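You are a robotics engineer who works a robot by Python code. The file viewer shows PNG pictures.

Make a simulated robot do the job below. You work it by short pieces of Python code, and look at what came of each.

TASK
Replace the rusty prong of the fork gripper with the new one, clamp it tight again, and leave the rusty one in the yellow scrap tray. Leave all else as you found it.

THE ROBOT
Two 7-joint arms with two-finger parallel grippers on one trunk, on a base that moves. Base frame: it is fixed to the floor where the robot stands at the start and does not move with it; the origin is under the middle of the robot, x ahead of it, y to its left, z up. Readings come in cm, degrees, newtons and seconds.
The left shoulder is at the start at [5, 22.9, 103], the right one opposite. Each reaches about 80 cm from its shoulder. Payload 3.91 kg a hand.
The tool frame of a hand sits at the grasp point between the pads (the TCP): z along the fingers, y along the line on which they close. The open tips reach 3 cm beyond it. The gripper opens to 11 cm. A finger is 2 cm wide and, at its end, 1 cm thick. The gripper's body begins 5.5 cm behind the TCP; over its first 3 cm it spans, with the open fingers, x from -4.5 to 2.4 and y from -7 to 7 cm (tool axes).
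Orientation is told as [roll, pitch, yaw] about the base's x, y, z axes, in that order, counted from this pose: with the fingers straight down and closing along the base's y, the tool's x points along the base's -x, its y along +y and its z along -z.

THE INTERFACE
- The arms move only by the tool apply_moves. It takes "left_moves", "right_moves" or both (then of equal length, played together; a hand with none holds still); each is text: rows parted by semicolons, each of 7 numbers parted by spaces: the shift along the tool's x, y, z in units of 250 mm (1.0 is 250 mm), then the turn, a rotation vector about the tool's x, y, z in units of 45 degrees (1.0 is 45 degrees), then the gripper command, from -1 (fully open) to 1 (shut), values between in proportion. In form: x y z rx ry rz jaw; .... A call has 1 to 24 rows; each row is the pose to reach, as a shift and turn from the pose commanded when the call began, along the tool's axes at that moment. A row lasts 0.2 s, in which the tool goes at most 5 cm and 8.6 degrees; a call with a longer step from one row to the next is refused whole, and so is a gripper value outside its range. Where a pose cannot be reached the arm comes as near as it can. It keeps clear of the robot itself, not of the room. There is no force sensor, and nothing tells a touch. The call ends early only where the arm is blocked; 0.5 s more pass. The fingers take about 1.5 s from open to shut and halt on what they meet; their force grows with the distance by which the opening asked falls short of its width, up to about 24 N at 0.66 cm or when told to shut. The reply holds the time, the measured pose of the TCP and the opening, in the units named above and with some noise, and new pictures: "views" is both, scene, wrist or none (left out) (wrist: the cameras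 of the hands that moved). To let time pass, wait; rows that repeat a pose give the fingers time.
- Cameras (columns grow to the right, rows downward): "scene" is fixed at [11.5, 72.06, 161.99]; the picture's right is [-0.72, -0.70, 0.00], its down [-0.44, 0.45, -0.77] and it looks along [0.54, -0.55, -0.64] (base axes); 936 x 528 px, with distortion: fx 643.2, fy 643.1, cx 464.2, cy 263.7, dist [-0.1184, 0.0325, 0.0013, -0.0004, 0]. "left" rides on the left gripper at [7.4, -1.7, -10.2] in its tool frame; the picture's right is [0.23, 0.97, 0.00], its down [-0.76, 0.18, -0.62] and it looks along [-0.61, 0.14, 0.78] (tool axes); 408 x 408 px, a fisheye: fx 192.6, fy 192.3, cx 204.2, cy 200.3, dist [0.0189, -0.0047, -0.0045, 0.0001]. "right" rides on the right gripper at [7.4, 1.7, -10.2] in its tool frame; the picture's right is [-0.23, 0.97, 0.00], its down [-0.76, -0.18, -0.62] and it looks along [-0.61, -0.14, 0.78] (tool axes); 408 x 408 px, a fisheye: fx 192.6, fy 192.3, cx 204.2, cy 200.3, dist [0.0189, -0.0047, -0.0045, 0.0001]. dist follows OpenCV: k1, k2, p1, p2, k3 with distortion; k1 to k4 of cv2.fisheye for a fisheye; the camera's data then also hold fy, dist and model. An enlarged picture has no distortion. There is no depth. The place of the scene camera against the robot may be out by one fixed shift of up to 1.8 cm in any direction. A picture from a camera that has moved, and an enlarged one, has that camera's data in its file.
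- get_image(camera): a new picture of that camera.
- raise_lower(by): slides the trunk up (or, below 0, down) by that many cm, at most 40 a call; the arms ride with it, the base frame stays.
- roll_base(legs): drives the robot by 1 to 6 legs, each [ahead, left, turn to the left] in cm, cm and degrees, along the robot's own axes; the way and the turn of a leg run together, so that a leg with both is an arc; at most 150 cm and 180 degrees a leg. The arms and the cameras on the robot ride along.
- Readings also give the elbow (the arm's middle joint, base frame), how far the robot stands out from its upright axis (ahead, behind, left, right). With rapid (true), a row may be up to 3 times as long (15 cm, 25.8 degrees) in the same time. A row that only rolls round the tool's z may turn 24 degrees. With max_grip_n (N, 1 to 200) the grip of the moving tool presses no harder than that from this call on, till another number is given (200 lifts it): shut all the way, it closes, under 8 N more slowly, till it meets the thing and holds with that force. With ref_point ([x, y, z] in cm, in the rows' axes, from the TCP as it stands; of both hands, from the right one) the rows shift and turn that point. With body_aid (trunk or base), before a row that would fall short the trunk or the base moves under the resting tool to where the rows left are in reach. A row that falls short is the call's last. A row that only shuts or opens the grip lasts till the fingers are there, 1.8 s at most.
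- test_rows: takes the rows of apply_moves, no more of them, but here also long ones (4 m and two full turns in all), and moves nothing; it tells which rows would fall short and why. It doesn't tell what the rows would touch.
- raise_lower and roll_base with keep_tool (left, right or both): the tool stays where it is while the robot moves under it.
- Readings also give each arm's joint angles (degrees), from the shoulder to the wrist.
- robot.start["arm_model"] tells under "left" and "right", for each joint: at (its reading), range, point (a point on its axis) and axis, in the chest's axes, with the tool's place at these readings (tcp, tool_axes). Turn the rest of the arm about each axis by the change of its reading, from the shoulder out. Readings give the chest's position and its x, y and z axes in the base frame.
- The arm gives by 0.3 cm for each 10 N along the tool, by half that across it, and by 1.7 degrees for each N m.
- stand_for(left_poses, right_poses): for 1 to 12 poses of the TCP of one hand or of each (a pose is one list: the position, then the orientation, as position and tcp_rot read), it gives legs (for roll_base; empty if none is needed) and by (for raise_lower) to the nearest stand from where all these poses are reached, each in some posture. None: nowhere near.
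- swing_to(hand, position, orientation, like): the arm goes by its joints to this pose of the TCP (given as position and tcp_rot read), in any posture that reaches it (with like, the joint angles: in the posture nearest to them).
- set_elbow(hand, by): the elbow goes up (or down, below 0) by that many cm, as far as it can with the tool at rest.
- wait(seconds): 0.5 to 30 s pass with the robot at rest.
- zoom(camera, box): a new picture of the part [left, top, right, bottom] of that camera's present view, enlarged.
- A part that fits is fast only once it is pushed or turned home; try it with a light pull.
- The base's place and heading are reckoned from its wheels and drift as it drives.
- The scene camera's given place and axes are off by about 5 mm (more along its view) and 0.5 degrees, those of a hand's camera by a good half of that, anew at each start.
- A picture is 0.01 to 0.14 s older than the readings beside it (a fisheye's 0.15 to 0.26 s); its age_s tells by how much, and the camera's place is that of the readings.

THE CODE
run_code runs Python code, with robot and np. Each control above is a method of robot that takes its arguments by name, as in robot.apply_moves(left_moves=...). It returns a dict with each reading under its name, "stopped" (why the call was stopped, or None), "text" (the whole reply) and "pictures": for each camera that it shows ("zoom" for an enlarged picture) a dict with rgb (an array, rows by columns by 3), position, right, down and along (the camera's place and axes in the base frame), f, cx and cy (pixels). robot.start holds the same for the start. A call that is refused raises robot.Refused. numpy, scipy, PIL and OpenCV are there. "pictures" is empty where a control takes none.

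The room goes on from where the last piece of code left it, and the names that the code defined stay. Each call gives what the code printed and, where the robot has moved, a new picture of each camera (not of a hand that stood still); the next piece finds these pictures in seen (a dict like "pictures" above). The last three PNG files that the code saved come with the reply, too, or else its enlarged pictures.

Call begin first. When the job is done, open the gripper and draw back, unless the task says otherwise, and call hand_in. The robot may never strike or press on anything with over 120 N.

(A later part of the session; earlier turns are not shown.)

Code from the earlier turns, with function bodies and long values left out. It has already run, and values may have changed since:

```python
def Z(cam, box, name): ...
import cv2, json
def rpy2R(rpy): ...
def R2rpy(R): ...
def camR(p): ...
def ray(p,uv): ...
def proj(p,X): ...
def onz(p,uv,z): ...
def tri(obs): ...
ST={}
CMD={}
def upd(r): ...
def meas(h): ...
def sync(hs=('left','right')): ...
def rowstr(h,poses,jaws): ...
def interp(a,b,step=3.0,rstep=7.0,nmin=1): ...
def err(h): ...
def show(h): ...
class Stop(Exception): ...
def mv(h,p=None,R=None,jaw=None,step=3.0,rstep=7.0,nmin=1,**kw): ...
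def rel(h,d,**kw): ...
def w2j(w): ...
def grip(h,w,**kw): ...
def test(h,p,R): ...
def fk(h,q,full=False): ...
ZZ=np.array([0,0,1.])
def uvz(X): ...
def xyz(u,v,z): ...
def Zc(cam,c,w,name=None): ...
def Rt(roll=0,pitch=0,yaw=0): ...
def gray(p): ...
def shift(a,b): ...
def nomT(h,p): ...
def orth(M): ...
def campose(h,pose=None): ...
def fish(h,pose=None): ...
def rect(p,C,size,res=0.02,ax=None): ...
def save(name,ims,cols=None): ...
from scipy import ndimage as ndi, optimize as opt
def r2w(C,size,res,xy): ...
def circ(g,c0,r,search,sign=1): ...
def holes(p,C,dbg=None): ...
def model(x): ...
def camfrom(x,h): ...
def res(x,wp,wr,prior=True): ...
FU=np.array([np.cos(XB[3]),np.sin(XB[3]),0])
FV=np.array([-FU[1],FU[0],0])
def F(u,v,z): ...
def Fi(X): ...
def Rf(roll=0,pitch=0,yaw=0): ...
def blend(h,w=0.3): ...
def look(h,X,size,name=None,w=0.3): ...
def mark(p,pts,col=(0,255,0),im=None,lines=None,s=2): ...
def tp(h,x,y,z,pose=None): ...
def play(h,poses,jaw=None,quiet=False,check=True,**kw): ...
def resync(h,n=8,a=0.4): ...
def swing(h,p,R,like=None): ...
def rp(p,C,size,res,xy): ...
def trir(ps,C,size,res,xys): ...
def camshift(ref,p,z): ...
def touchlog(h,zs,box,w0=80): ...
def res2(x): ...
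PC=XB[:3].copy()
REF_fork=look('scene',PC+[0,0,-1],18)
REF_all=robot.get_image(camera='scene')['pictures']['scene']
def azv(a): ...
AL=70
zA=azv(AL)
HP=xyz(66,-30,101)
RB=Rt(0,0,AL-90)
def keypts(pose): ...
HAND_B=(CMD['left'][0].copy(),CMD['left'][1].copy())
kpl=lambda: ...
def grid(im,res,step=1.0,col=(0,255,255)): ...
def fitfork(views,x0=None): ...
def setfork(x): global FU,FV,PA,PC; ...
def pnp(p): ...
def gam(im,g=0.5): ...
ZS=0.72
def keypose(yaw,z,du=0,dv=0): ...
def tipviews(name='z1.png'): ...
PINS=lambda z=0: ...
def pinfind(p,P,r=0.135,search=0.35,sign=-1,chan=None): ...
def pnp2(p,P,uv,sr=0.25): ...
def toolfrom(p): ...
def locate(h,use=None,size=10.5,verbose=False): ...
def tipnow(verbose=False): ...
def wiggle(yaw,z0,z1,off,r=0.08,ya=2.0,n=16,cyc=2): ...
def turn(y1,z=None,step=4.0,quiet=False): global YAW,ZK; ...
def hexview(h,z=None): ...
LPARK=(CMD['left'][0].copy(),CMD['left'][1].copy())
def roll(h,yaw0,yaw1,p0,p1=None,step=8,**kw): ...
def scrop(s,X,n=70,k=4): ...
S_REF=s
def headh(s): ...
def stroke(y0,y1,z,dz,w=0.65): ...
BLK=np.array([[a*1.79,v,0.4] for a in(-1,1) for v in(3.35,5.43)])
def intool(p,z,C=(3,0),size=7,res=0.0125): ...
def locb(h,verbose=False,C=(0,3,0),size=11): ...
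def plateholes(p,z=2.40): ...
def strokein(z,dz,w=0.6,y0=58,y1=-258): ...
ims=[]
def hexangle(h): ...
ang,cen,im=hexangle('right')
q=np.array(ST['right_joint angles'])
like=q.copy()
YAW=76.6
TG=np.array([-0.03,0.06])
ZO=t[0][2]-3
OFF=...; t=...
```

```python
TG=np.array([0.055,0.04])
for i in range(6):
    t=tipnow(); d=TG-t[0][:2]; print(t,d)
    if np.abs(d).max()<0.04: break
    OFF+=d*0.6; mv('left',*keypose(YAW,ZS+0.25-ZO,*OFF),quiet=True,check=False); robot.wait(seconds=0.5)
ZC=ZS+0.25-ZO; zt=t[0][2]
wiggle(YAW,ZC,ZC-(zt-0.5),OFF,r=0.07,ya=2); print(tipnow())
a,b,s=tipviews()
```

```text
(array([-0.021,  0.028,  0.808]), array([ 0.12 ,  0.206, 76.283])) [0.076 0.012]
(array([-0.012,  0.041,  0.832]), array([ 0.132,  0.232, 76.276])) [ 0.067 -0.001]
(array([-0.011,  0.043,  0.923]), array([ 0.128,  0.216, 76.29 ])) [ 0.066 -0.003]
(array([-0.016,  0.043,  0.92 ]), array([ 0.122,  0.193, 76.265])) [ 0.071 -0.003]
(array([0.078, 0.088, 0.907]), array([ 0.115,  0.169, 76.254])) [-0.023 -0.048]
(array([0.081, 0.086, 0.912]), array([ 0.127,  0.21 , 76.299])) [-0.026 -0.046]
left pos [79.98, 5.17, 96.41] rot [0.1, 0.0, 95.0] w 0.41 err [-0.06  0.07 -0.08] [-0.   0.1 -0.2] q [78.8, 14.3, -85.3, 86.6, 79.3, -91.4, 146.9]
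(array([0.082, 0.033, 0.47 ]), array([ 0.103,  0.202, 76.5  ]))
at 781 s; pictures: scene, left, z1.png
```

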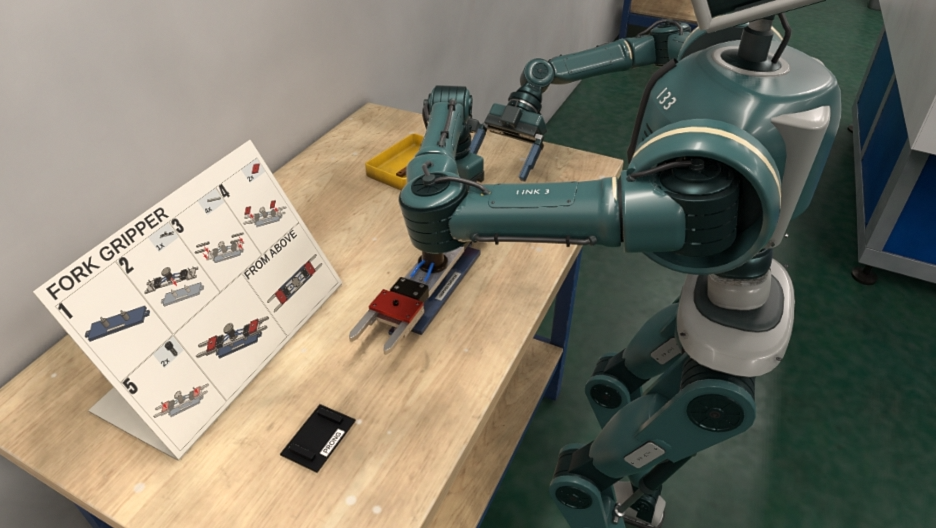

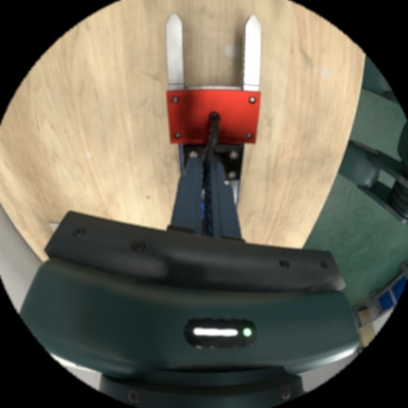

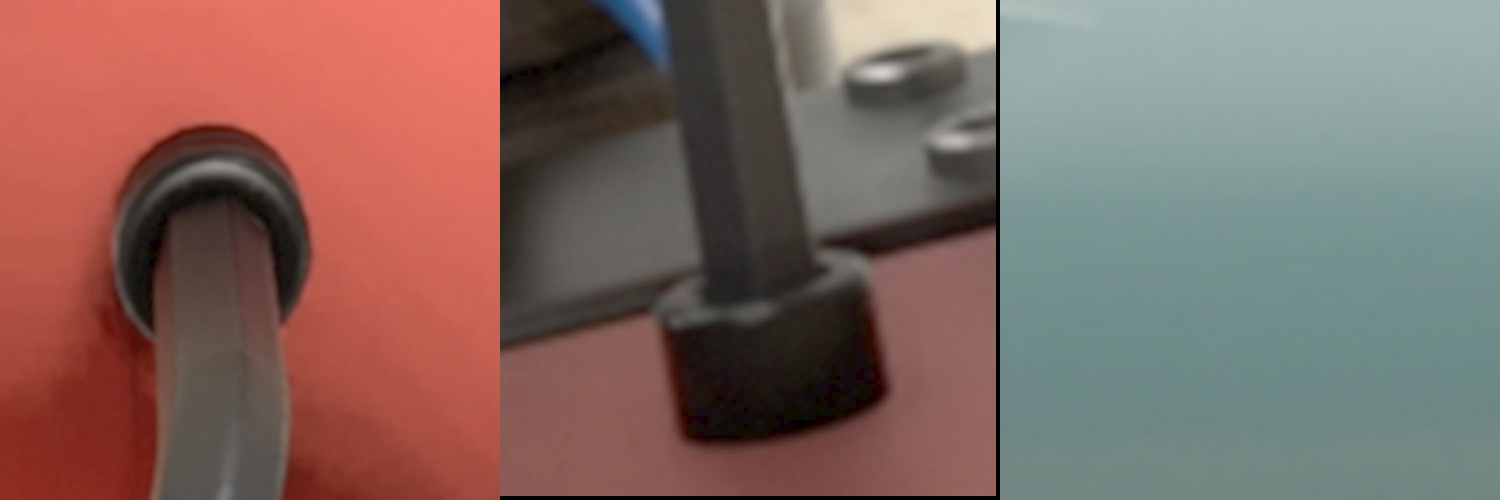

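```python
ZK=ZC-(zt-0.5)-0.15
wiggle(YAW,ZK+0.15,ZK,OFF,r=0.03,ya=1,n=8,cyc=1); print(tipnow())
KT=np.array([3.62,0.08,5.55]); x=Fi(CMD['left'][0]+CMD['left'][1]@KT); OFF=x[:2].copy(); print(OFF,x[2],ZK)
def status():
    try: t=tipnow(); lag=(t[1][2]-YAW+180)%360-180; tt=t[0]
    except Stop as e: lag=err('left')[1][2]; tt=None
    print('yaw',round(YAW,1),'tip',tt,'lag',round(lag,2),'w',ST['left_gripper_width'],'err',err('left')[0].round(2),err('left')[1].round(1)); return lag
for i in range(16):
    turn(YAW-8,ZK-0.002,step=2.7,quiet=True); lag=status()
    if lag>0.9 or ST['left_gripper_width']>0.46: break
a,b,s=tipviews()
```

```text
left pos [79.97, 5.22, 96.31] rot [0.6, 0.0, 94.9] w 0.41 err [-0.07  0.12 -0.03] [-0.1  0.6 -0.3] q [78.7, 14.0, -85.2, 86.0, 79.4, -91.6, 146.5]
(array([0.095, 0.03 , 0.367]), array([ 0.113,  0.196, 76.376]))
[ 0.167 -0.087] 0.18481660753052154 0.18481660753052834
yaw 68.6 tip [0.094 0.019 0.359] lag -0.22 w 0.41 err [-0.01  0.14 -0.01] [ 0.   0.3 -0.1]
yaw 60.6 tip [0.087 0.003 0.358] lag -0.22 w 0.41 err [-0.06  0.08 -0.06] [-0.2  0.2 -0. ]
yaw 52.6 tip [0.073 0.005 0.352] lag -0.3 w 0.41 err [-0.06  0.14  0.1 ] [-0.1  0.4 -0.2]
yaw 44.6 tip [ 0.063 -0.004  0.349] lag -0.03 w 0.41 err [-0.05  0.14 -0.09] [-0.2  0.3  0.1]
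yaw 36.6 tip [ 0.077 -0.026  0.348] lag -0.13 w 0.41 err [ 0.03  0.11 -0.05] [-0.2  0.3 -0. ]
yaw 28.6 tip [ 0.061 -0.016  0.344] lag -0.14 w 0.41 err [-0.01  0.15  0.03] [ 0.1  0.5 -0. ]
yaw 20.6 tip [ 0.058 -0.02   0.353] lag -0.18 w 0.41 err [-0.13  0.06 -0.01] [-0.   0.2 -0.1]
yaw 12.6 tip [ 0.049 -0.009  0.364] lag -0.21 w 0.41 err [ 0.03  0.05 -0.11] [ 0.1 -0.  -0.1]
yaw 4.6 tip [ 0.044 -0.032  0.359] lag 0.28 w 0.41 err [-0.18  0.08  0.02] [-0.1  0.4 -0.1]
yaw -3.4 tip [ 0.036 -0.046  0.348] lag 0.32 w 0.41 err [-0.2   0.11 -0.01] [-0.1  0.6  0.1]
yaw -11.4 tip [ 0.035 -0.058  0.363] lag 0.18 w 0.41 err [-0.14  0.04 -0.  ] [-0.   0.2 -0.1]
yaw -19.4 tip [ 0.03  -0.05   0.358] lag 0.27 w 0.41 err [-0.12  0.11  0.04] [-0.1  0.3 -0. ]
yaw -27.4 tip [ 0.03  -0.041  0.36 ] lag 0.27 w 0.41 err [-0.19  0.19 -0.12] [0.  0.3 0.1]
yaw -35.4 tip [ 0.03  -0.033  0.368] lag 0.45 w 0.41 err [-0.11  0.2  -0.09] [0.2 0.2 0.1]
yaw -43.4 tip [ 0.03  -0.029  0.37 ] lag 0.59 w 0.42 err [-0.16  0.13  0.01] [0.2 0.2 0.2]
yaw -51.4 tip [ 0.023 -0.037  0.358] lag 0.64 w 0.42 err [-0.2   0.13  0.06] [-0.1  0.4  0.3]
at 807 s; pictures: scene, left, z1.png
```

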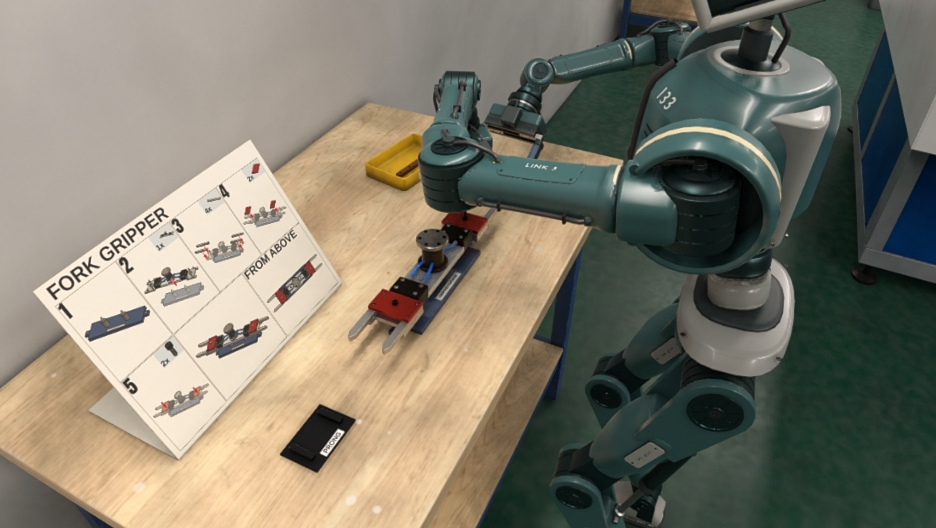

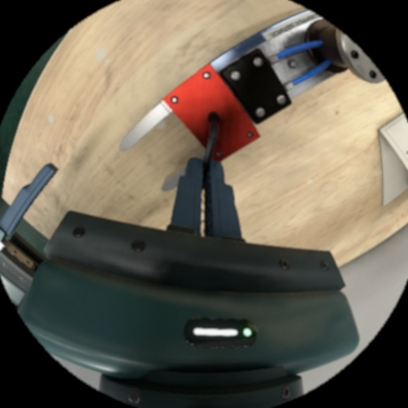

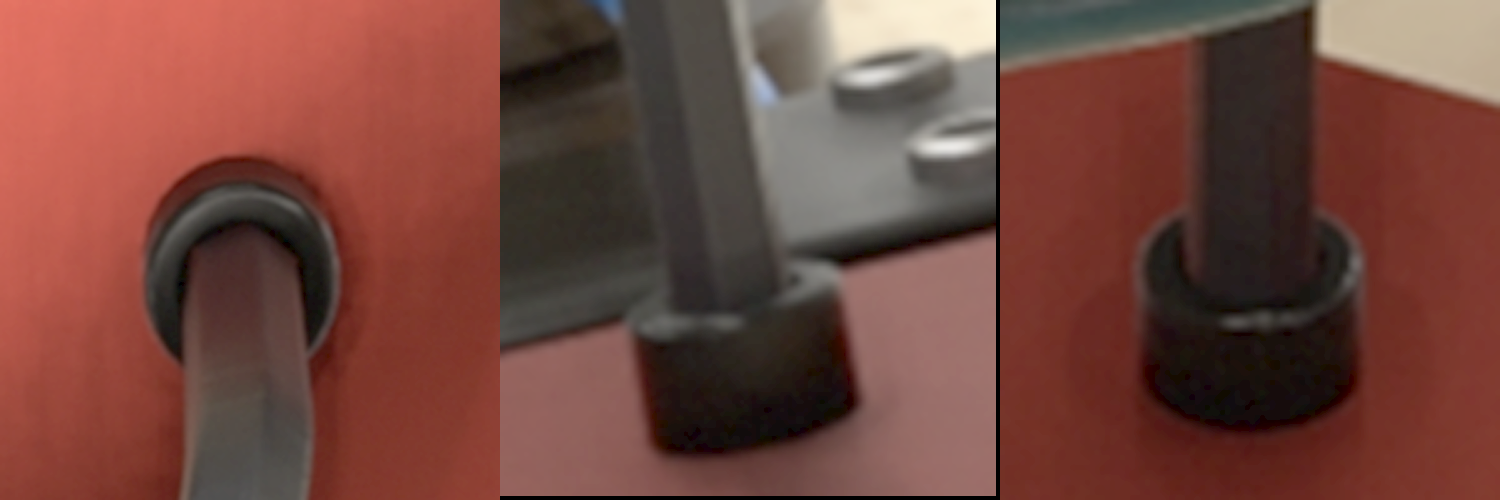

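```python
for i in range(14):
    turn(YAW-3,ZK,step=1.5,quiet=True); lag=status()
    if lag>1.6 or ST['left_gripper_width']>0.50: break
a,b,s=tipviews()
```

```text
yaw -54.4 tip [ 0.029 -0.031  0.361] lag 0.75 w 0.42 err [-0.17  0.11 -0.01] [0.2 0.5 0.3]
yaw -57.4 tip [ 0.032 -0.03   0.373] lag 0.63 w 0.42 err [-0.15  0.09 -0.  ] [0.  0.4 0.1]
yaw -60.4 tip [ 0.038 -0.026  0.378] lag 0.93 w 0.42 err [-0.14  0.21  0.07] [0.1 0.2 0.5]
yaw -63.4 tip [ 0.047 -0.025  0.376] lag 0.84 w 0.42 err [ 0.01  0.15 -0.02] [0.3 0.1 0.3]
yaw -66.4 tip [ 0.038 -0.031  0.368] lag 0.92 w 0.42 err [-0.21  0.21 -0.1 ] [0.1 0.5 0.5]
yaw -69.4 tip [ 0.034 -0.038  0.364] lag 0.86 w 0.46 err [-0.05  0.08 -0.06] [0.1 0.2 0.3]
yaw -72.4 tip [ 0.057 -0.027  0.377] lag 0.92 w 0.42 err [-0.04  0.16 -0.02] [0.2 0.1 0.5]
yaw -75.4 tip [ 0.071 -0.027  0.378] lag 0.99 w 0.42 err [-0.01  0.17  0.06] [0.2 0.  0.5]
yaw -78.4 tip [ 0.037 -0.04   0.374] lag 1.05 w 0.42 err [-0.1   0.06  0.08] [-0.1  0.3  0.5]
yaw -81.4 tip [ 0.036 -0.041  0.373] lag 0.89 w 0.42 err [-0.08  0.16  0.03] [0.2 0.2 0.3]
yaw -84.4 tip [ 0.037 -0.044  0.382] lag 0.73 w 0.42 err [-0.18  0.19 -0.04] [-0.2  0.2  0.1]
yaw -87.4 tip [ 0.043 -0.044  0.379] lag 0.75 w 0.42 err [-0.11  0.21 -0.07] [-0.1  0.4  0.1]
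yaw -90.4 tip [ 0.065 -0.042  0.389] lag 0.85 w 0.43 err [-0.06  0.17  0.03] [-0.1  0.2  0.3]
yaw -93.4 tip [ 0.064 -0.045  0.389] lag 0.67 w 0.43 err [-0.11  0.04  0.11] [-0.1  0.1  0.2]
at 824 s; pictures: scene, left, z1.png
```

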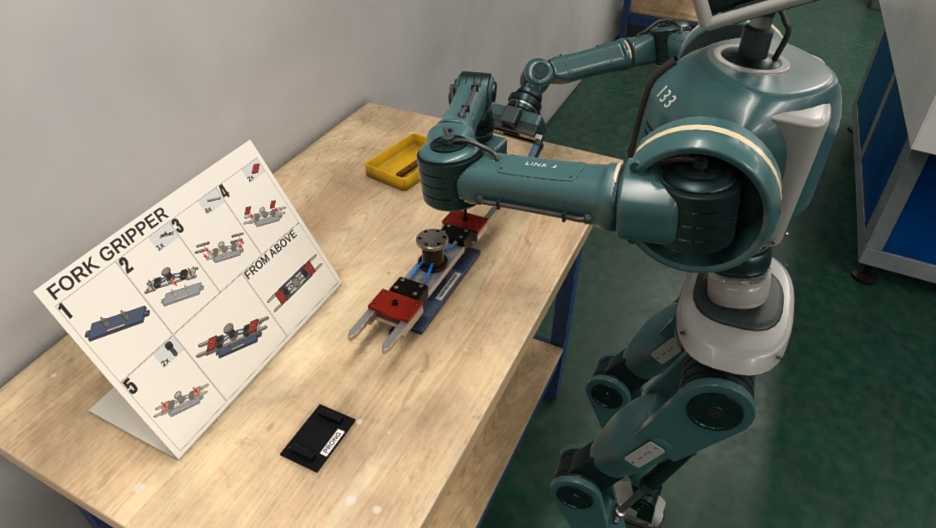

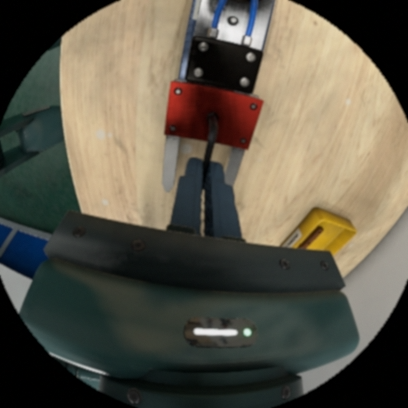

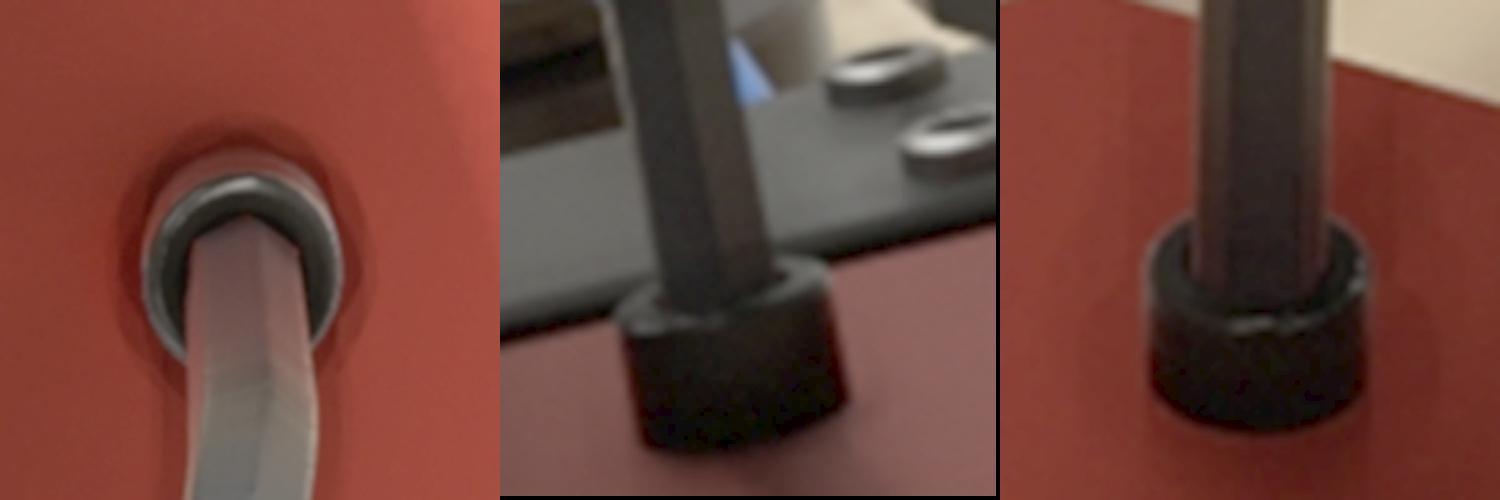

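```python
turn(YAW+2,ZK,step=1,quiet=True); status()
Y_LAST=YAW
for z in (0.2,0.45,0.8):
    mv('left',*keypose(YAW,ZK+z,*OFF),step=0.1,quiet=True); robot.wait(seconds=0.5); status()
mv('left',*keypose(YAW,ZS+2,*OFF),step=1)
Rl=Rf(0,0,YAW); mv('left',CMD['left'][0]-Rl[:,0]*3.6-Rl[:,1]*-1.6); robot.wait(seconds=0.5)
ang,cen,im=hexangle('left'); print(ang,cen)
s=look('scene',PC+[0,0,-1],18)
save('z1.png',[im]); save('z2.png',[gam(REF_fork['rgb'][60:330,300:640],0.6),gam(s['rgb'][60:330,300:640],0.6)])
```

```text
yaw -91.4 tip [-0.019 -0.045  0.392] lag 0.33 w 0.38 err [-0.2  -0.01  0.1 ] [ 0.2  0.1 -0.4]
yaw -91.4 tip [-0.008 -0.036  0.409] lag 0.31 w 0.38 err [-0.22  0.02 -0.08] [-0.1 -0.  -0.3]
yaw -91.4 tip [0.009 0.01  0.479] lag 0.28 w 0.38 err [-0.11  0.19 -0.27] [ 0.   0.  -0.3]
yaw -91.4 tip [0.042 0.049 0.585] lag 0.19 w 0.38 err [-0.06  0.28 -0.14] [ 0.   0.3 -0.3]
left pos [81.04, -1.38, 98.25] rot [-0.4, 0.7, -73.0] w 0.38 err [-0.25  0.62 -0.62] [ 0.6  0.6 -0.2] q [84.2, 3.1, -89.8, 79.3, 84.5, -89.6, -16.5]
left pos [83.74, -4.9, 98.86] rot [-0.1, -0.1, -73.4] w 0.38 err [-0.14  0.06 -0.01] [-0.1  0.1 -0.6] q [84.6, -5.2, -88.8, 67.9, 84.5, -89.6, -20.2]
17.86500324572222 (np.float64(0.014448151166344162), np.float64(-0.01885105768904282))
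at 832 s; pictures: scene, left, z1.png, z2.png
```

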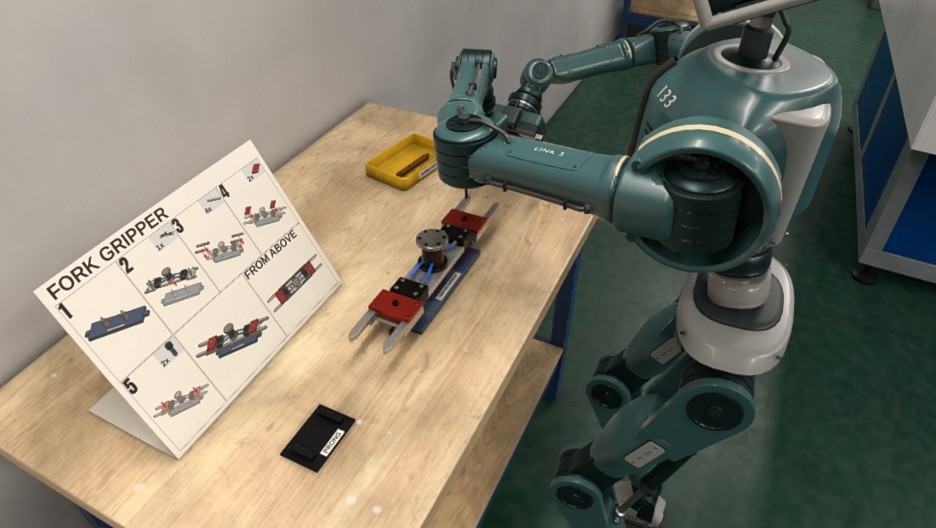

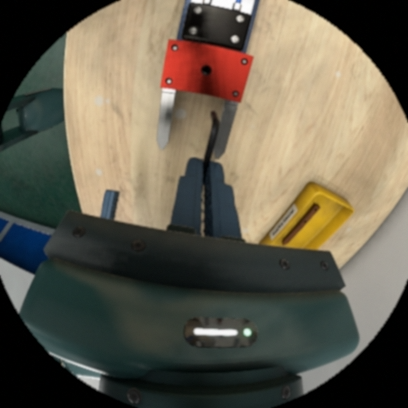

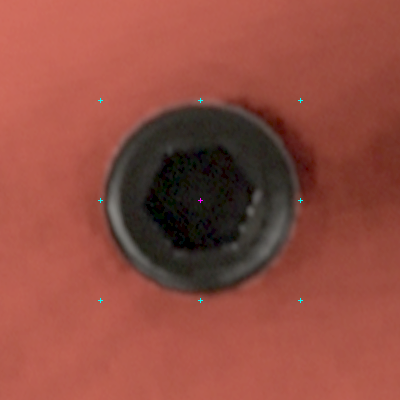

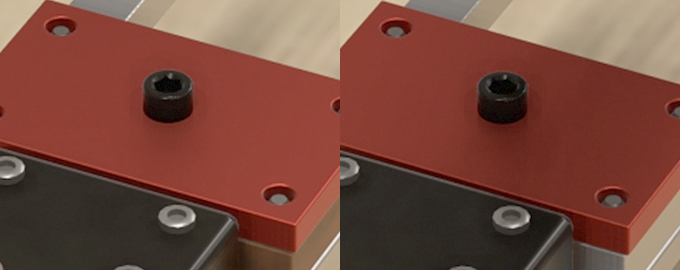

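```python
mv('left',F(0,0,17),Rf(0,0,-40)); mv('left',xyz(70,8,110),Rt(0,0,10)); mv('left',*LPARK)
robot.wait(seconds=0.5)
now=robot.get_image(camera='scene')['pictures']['scene']
save('z1.png',[cv2.resize(x['rgb'][185:365,335:515],None,fx=4,fy=4,interpolation=cv2.INTER_CUBIC) for x in (REF_all,now)])
def edgey(p,c,x0=-8,x1=9,y0=-14,y1=14):
    im=cv2.getRectSubPix(p['rgb'].astype(np.float32),(x1-x0,y1-y0),(float(c[0]),float(c[1]))); return im
def measure(p,verbose=False):
    # local shift of the scene picture from the four block screws and pin tops, then the head's outline
    P=np.array([F(*x) for x in BLK[:2]]+[F(*BLK[2])]+list(PINS()))
    return P
def alignwarp(p,q):
    """resample zoom p into the pixel grid of zoom q (same scene camera)"""
    s=p['f']/q['f']; M=np.array([[s,0,p['cx']-s*q['cx']],[0,s,p['cy']-s*q['cy']]]); return cv2.warpAffine(p['rgb'].astype(np.float32),M,(936,526),flags=cv2.INTER_CUBIC|cv2.WARP_INVERSE_MAP)
NOW=[look('scene',PC+[0,0,-1],18) for i in range(3)]
imgs={'orig':REF_fork['rgb'].astype(np.float32),'loose130':alignwarp(S_REF,REF_fork),'now':np.mean([alignwarp(x,REF_fork) for x in NOW],0)}
save('z2.png',[gam(cv2.resize(np.clip(v[100:210,410:520],0,255).astype(np.uint8),None,fx=4,fy=4,interpolation=cv2.INTER_CUBIC),0.55) for v in imgs.values()])
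```

```text
left pos [79.96, 1.56, 107.5] rot [-0.2, 0.2, -21.4] w 0.38 err [-0.15  0.05 -0.1 ] [-0.1  0.3 -0. ] q [91.4, 8.9, -82.7, 84.9, 90.8, -97.6, 34.9]
left pos [63.53, 30.45, 109.99] rot [0.2, 0.3, 28.8] w 0.38 err [-0.05  0.1  -0.01] [ 0.   0.4 -0.2] q [87.7, 67.6, -73.9, 116.0, 95.6, -103.3, 57.8]
left pos [53.94, 52.55, 103.8] rot [0.2, 0.3, 39.1] w 0.38 err [ 0.06  0.15 -0.2 ] [-0.   0.4  0.1] q [76.2, 88.5, -74.6, 91.7, 89.7, -92.0, 22.3]
at 839 s; pictures: scene, left, z1.png, z2.png
```

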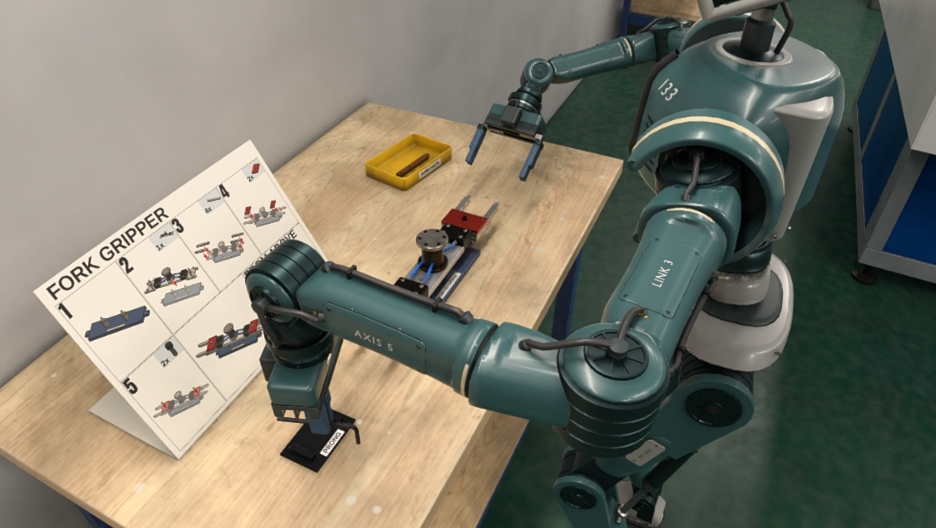

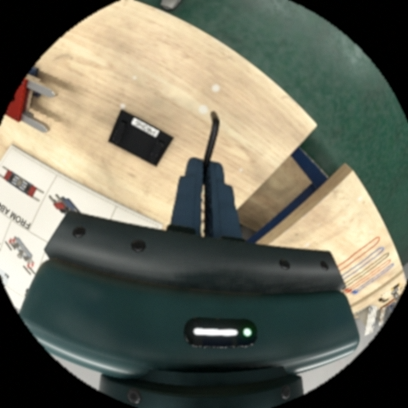

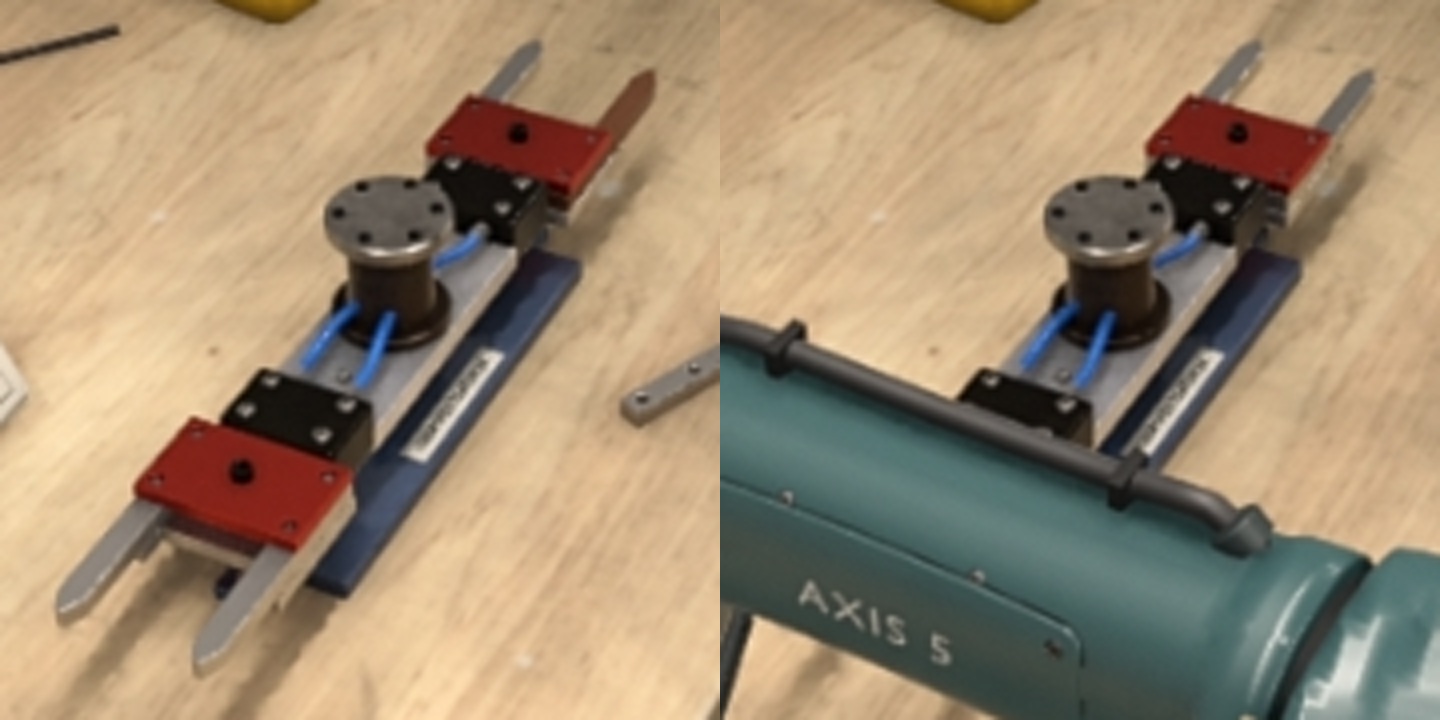

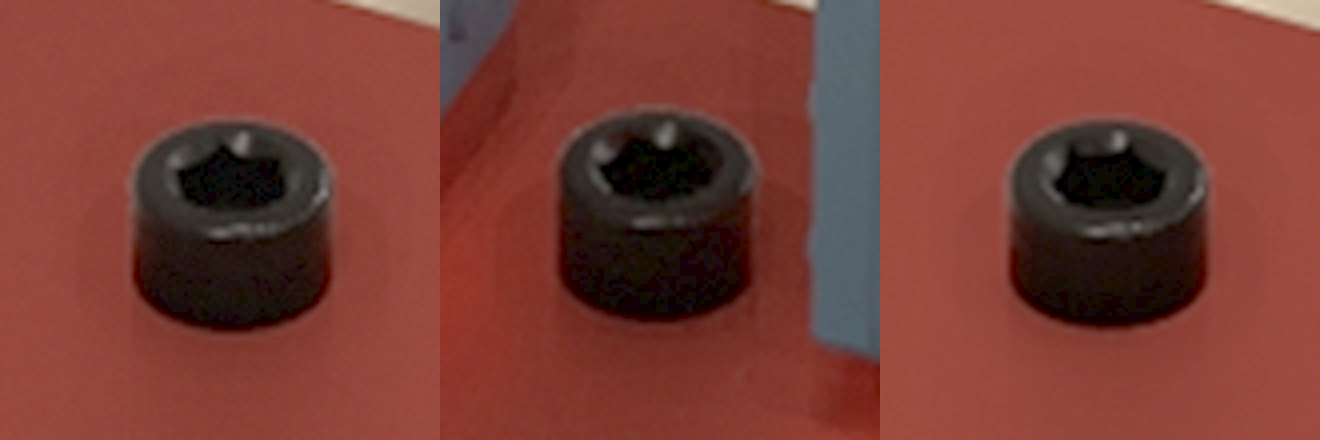

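```python
def eccshift(a,b,box):
    x0,y0,x1,y1=box; A=a[y0:y1,x0:x1].mean(2); B=b[y0:y1,x0:x1].mean(2); w=np.eye(2,3,dtype=np.float32)
    cc,w=cv2.findTransformECC(A.astype(np.float32),B.astype(np.float32),w,cv2.MOTION_TRANSLATION,(3,100,1e-6),None,3); return w[:,2]
def headedges(im,cx):
    prof=cv2.getRectSubPix(im.astype(np.float32),(15,90),(float(cx),154.5)).mean(1); d=prof[:,0]-prof[:,1]
    def cross(seg,y0,up):
        lo=np.median(d[30:55]); hi=np.median(seg[:3] if up else seg[-3:]); f=np.clip((seg-lo)/(hi-lo),0,1)
        return y0+(f.sum() if up else len(seg)-f.sum())
    return 110+cross(d[11:28],11,True),110+cross(d[62:80],62,False)
def headreport(imgs):
  for k,v in imgs.items():
    sh=[eccshift(imgs['orig'],v,b) for b in[(275,208,340,250),(445,255,510,300),(400,318,460,360)]]
    pin=[eccshift(imgs['orig'],v,b) for b in[(276,166,302,188),(566,248,592,270)]]
    m=np.mean(sh,0); t,b=headedges(v,468+m[0]*1.15)
    print(k,'block',np.round(sh,2).tolist(),'pins',np.round(pin,2).tolist(),'top',round(t,2),'bot',round(b,2),'top rel',round(t-m[1]*1.15,2),'h',round(b-t,2))
headreport(imgs)
print(np.linalg.norm(proj(REF_fork,F(0,0,1))-proj(REF_fork,F(0,0,0))))
```

```text
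orig block [[0.0, 0.0], [0.0, -0.0], [-0.0, 0.0]] pins [[0.0, 0.0], [0.0, -0.0]] top 130.4 bot 182.88 top rel 130.4 h 52.48
loose130 block [[-3.9000000953674316, -1.0199999809265137], [-3.4200000762939453, -1.3700000047683716], [-2.8299999237060547, -1.1299999952316284]] pins [[-4.230000019073486, -0.6299999952316284], [-3.380000114440918, -1.7400000095367432]] top 127.67 bot 181.2 top rel 129.02 h 53.53
now block [[-0.9599999785423279, -0.8799999952316284], [-1.090000033378601, -0.9200000166893005], [-0.9700000286102295, -1.0199999809265137]] pins [[-1.0399999618530273, -0.8100000023841858], [-1.1100000143051147, -0.9200000166893005]] top 130.14 bot 182.44 top rel 131.23 h 52.3
42.347825907293476
at 839 s; pictures: none, as the robot has not moved
```

```python
mv('right',xyz(70,-48,104),Rt(0,-20,70))
TW=[]
for dv in (26.0,0.0):
    mv('left',F(-11,dv+9,12),Rf(0,-35,-20))
    mv('left',F(-9.5,dv+8.5,6),Rf(0,-42,-20)); robot.wait(seconds=0.7)
    p=look('left',F(0,dv,0),10,w=0.3); p['close']=[look('left',F(0,dv,0.4),6.0,w=0.3) for i in range(3)]; TW.append(p)
    mv('left',F(-11,dv+9,12),Rf(0,-35,-20),quiet=True)
save('z1.png',[TW[0],TW[1],TW[0]['close'][0],TW[1]['close'][0]],2)
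```

```text
right pos [81.79, -22.69, 103.95] rot [-0.1, -19.9, 88.8] w 11.01 err [-0.02 -0.09 -0.05] [-0.1 -0.1 -0.2] q [74.4, 76.1, -73.3, 123.6, 95.3, -74.9, -22.9]
left pos [58.42, 31.52, 102.81] rot [0.1, -34.9, -1.8] w 0.38 err [-0.08  0.35  0.21] [ 0.1  0.1 -0.4] q [76.4, 102.6, -87.5, 140.6, 70.4, -47.9, 22.8]
left pos [59.96, 31.28, 96.65] rot [-0.1, -41.9, -1.3] w 0.38 err [-0.12  0.11  0.05] [-0.1  0.1  0. ] q [70.5, 98.1, -100.0, 136.6, 42.3, -31.3, 39.8]
Traceback (most recent call last):
  File "code99", line 5, in <module>
    mv('left',F(-11,dv+9,12),Rf(0,-35,-20))
    ~~^^^^^^^^^^^^^^^^^^^^^^^^^^^^^^^^^^^^^
  File "code8", line 43, in mv
    return play(h,interp(CMD[h],(p,R),step,rstep,nmin),jaw,**kw)
  File "code19", line 8, in play
    if 'every row is in reach' not in t: raise Stop('TEST: '+t)
                                         ^^^^^^^^^^^^^^^^^^^^^^
Stop: TEST: left hand would fall short: row 2, 3, 4, 5, 6, 7, 8, 9 (row 2: joint 4 at its end (1 is at the shoulder); short by 2.6 cm and 0.0 degrees; another posture of the arm reaches the last pose; with body_aid the robot looks for a place from which the rows are in reach)
at 846 s; pictures: scene, right, left, 1630_zoom.png, 1631_zoom.png, 1632_zoom.png
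```

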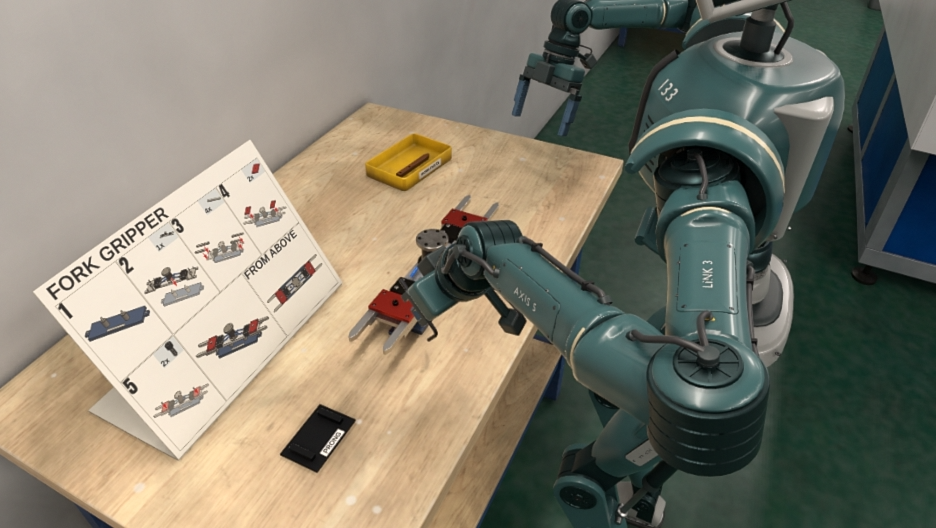

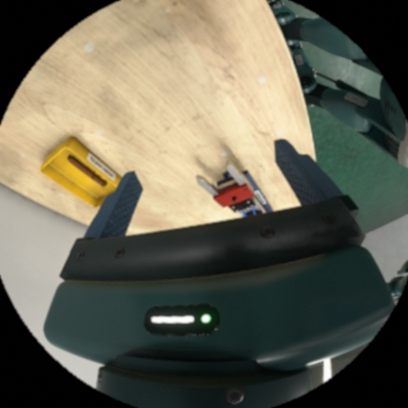

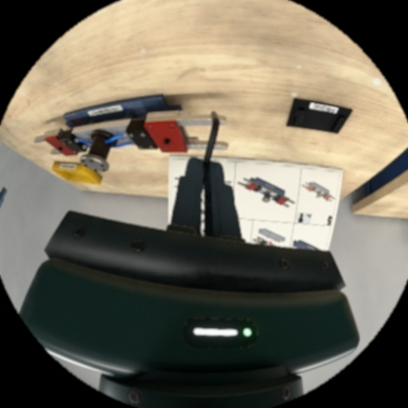

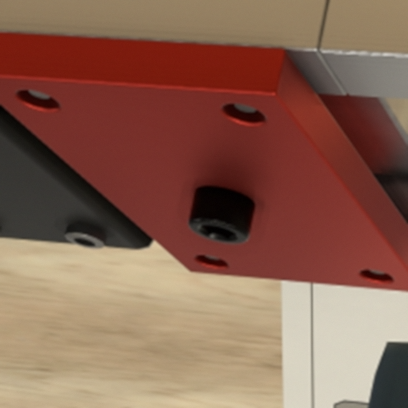

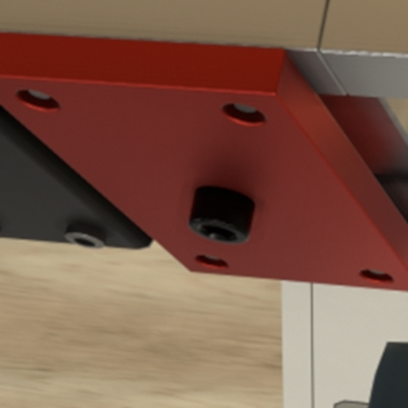

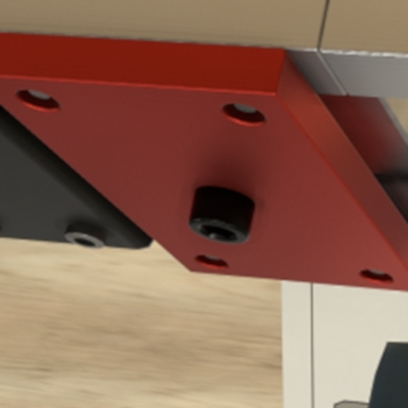

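```python
mv('left',xyz(68,22,108),Rt(0,0,10)); mv('left',*LPARK)
print(Fi(TW[0]['position'])-[0,26,0])
mv('right',F(0,-16,12),Rf(0,-20,75)); mv('right',F(1.5,-12.3,6),Rf(0,-42,88)); robot.wait(seconds=0.7)
p=look('right',F(0,0,0),10,w=0.3); p['close']=[look('right',F(0,0,0.4),6.0,w=0.3) for i in range(3)]; TW.append(p); print(Fi(p['position']))
def headsize(p,C):
    d=C-p['position']; dist=np.linalg.norm(d); d/=dist; a=np.cross(d,ZZ); a/=np.linalg.norm(a); b=np.cross(d,a)
    el=np.arcsin(-d[2]); ims=[rect(c,C,2.4,0.006,(a,b)).astype(float) for c in p['close']]; im=np.mean(ims,0)
    red=im[...,0]-im[...,1]; bg=np.percentile(red,70); m=ndi.binary_fill_holes(red<bg*0.5); lab,n=ndi.label(m); m=lab==lab[200,200]
    cy,cx=ndi.center_of_mass(m); cx=int(round(cx));cy=int(round(cy))
    def ext(prof,c):
        lo=np.median(prof[c-30:c+30]); out=[]
        for sg in(-1,1):
            q=prof[c::sg]; i=np.argmax(q>bg*0.5); hi=np.median(q[i+8:i+14]); f=np.clip((q[i-12:i+9]-lo)/(hi-lo),0,1); out.append(i+8.5-f.sum())
        return sum(out)*0.006
    H=ext(red[:,cx-10:cx+11].mean(1),cy); W=ext(red[cy-10:cy+11].mean(0),cx)
    print('dist',round(dist,1),'el',np.degrees(el).round(1),'W',round(W,4),'H',round(H,4),'height',round((H-(W-1)-np.sin(el))/np.cos(el),4))
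    return gam(np.clip(im,0,255).astype(np.uint8),0.6)
save('z1.png',[headsize(TW[0],F(0,26,0.42)),headsize(TW[1],F(0,0,0.42))])
```

```text
left pos [57.13, 43.09, 108.18] rot [-0.2, 0.2, 28.9] w 0.38 err [-0.    0.15  0.18] [-0.3  0.1 -0.1] q [79.7, 85.2, -69.9, 107.6, 92.4, -99.8, 31.6]
left pos [54.02, 52.53, 104.12] rot [0.0, 0.2, 38.7] w 0.38 err [0.14 0.13 0.12] [-0.1  0.2 -0.3] q [74.1, 88.4, -71.8, 91.7, 89.6, -92.5, 22.0]
[-21.49   11.206   8.804]
right pos [84.93, -13.82, 102.58] rot [0.0, -20.1, 93.5] w 11.01 err [-0.29 -0.17 -0.02] [ 0.1  0.  -0.1] q [76.1, 56.9, -76.3, 111.5, 90.7, -75.8, -20.8]
right pos [85.41, -9.65, 96.74] rot [-0.3, -42.0, 106.7] w 11.01 err [-0.05  0.01  0.14] [ 0.1 -0.2 -0.1] q [60.6, 54.4, -71.9, 100.3, 105.0, -57.8, -53.5]
[ -0.555 -24.257   9.318]
dist 25.6 el 19.1 W 0.9083 H 0.8619 height 0.6632
dist 25.8 el 20.1 W 0.9303 H 0.8575 height 0.6208
at 852 s; pictures: scene, right, left, z1.png
```

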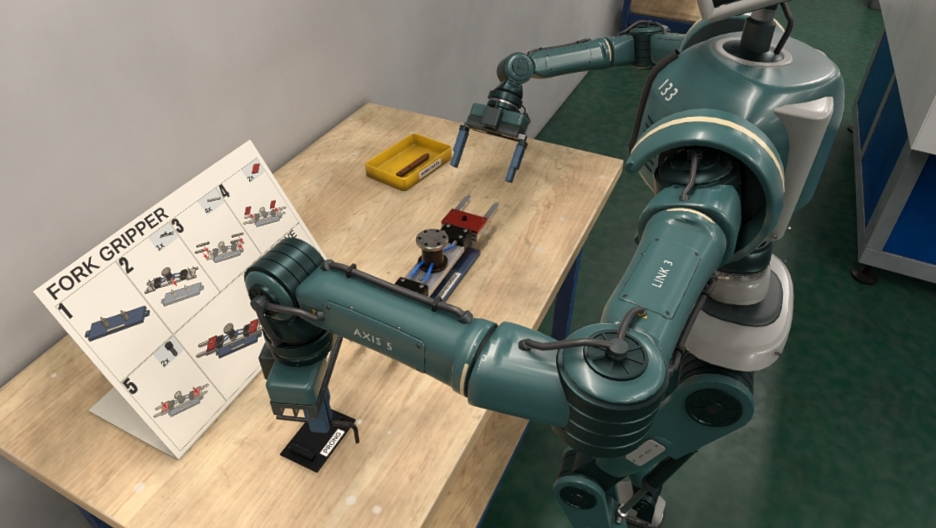

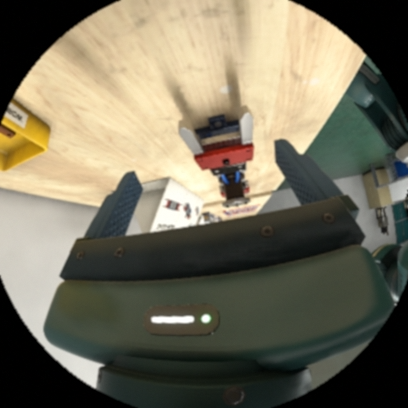

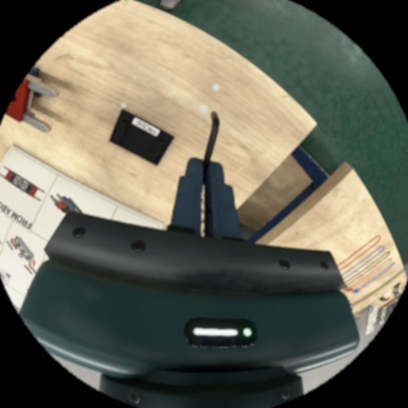

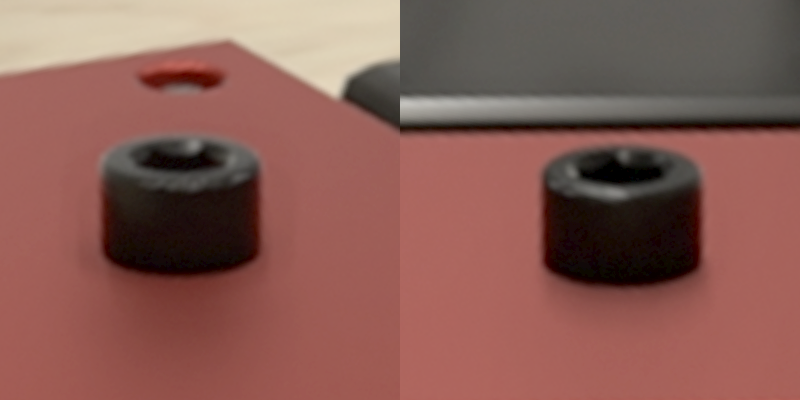

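```python
mv('right',xyz(68,-46,104),Rt(0,-45,AL))
mv('right',HP-zA*11+[0,0,2],Rt(0,-70,AL),step=2)
mv('left',xyz(68,10,110),Rt(0,0,0)); mv('left',xyz(66,-15,108),RB); mv('left',*HAND_B,step=2); robot.wait(seconds=0.6)
b=look('right',tp('left',0,0,3),13); a=look('left',tp('left',2,0,2.3),9)
Rl=blend('left')[1]
save('z1.png',[grid(rect(b,tp('left',0,0,3),12,0.015,ax=(Rl[:,0],Rl[:,2])),0.015),mark(a,kpl(),lines=[(0,1),(1,2)])])
```

```text
right pos [79.13, -21.47, 104.0] rot [-0.2, -45.0, 89.0] w 11.01 err [-0.14 -0.11  0.  ] [-0.  -0.1 -0.1] q [58.7, 89.4, -68.4, 128.6, 112.7, -45.4, -43.1]
right pos [71.92, -17.8, 102.98] rot [-0.4, -69.8, 89.2] w 11.01 err [-0.06  0.08 -0.02] [-0.2 -0.1 -0.2] q [53.7, 94.0, -86.3, 137.6, 161.4, -19.0, -102.8]
left pos [60.96, 31.8, 109.99] rot [0.2, 0.1, 19.0] w 0.38 err [-0.08  0.21 -0.01] [ 0.2  0.2 -0. ] q [84.0, 73.4, -70.6, 119.5, 95.2, -102.9, 45.5]
left pos [67.14, 7.5, 107.98] rot [0.0, 0.4, -0.8] w 0.38 err [-0.15  0.2  -0.02] [0.  0.4 0.2] q [88.5, 30.4, -79.7, 120.0, 93.9, -99.0, 69.1]
left pos [72.23, -6.6, 103.2] rot [0.0, 0.4, -0.9] w 0.38 err [ 0.06  0.28 -0.1 ] [0.  0.4 0.1] q [85.6, 2.5, -86.5, 98.8, 86.5, -94.0, 75.3]
at 862 s; pictures: scene, right, left, z1.png
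```

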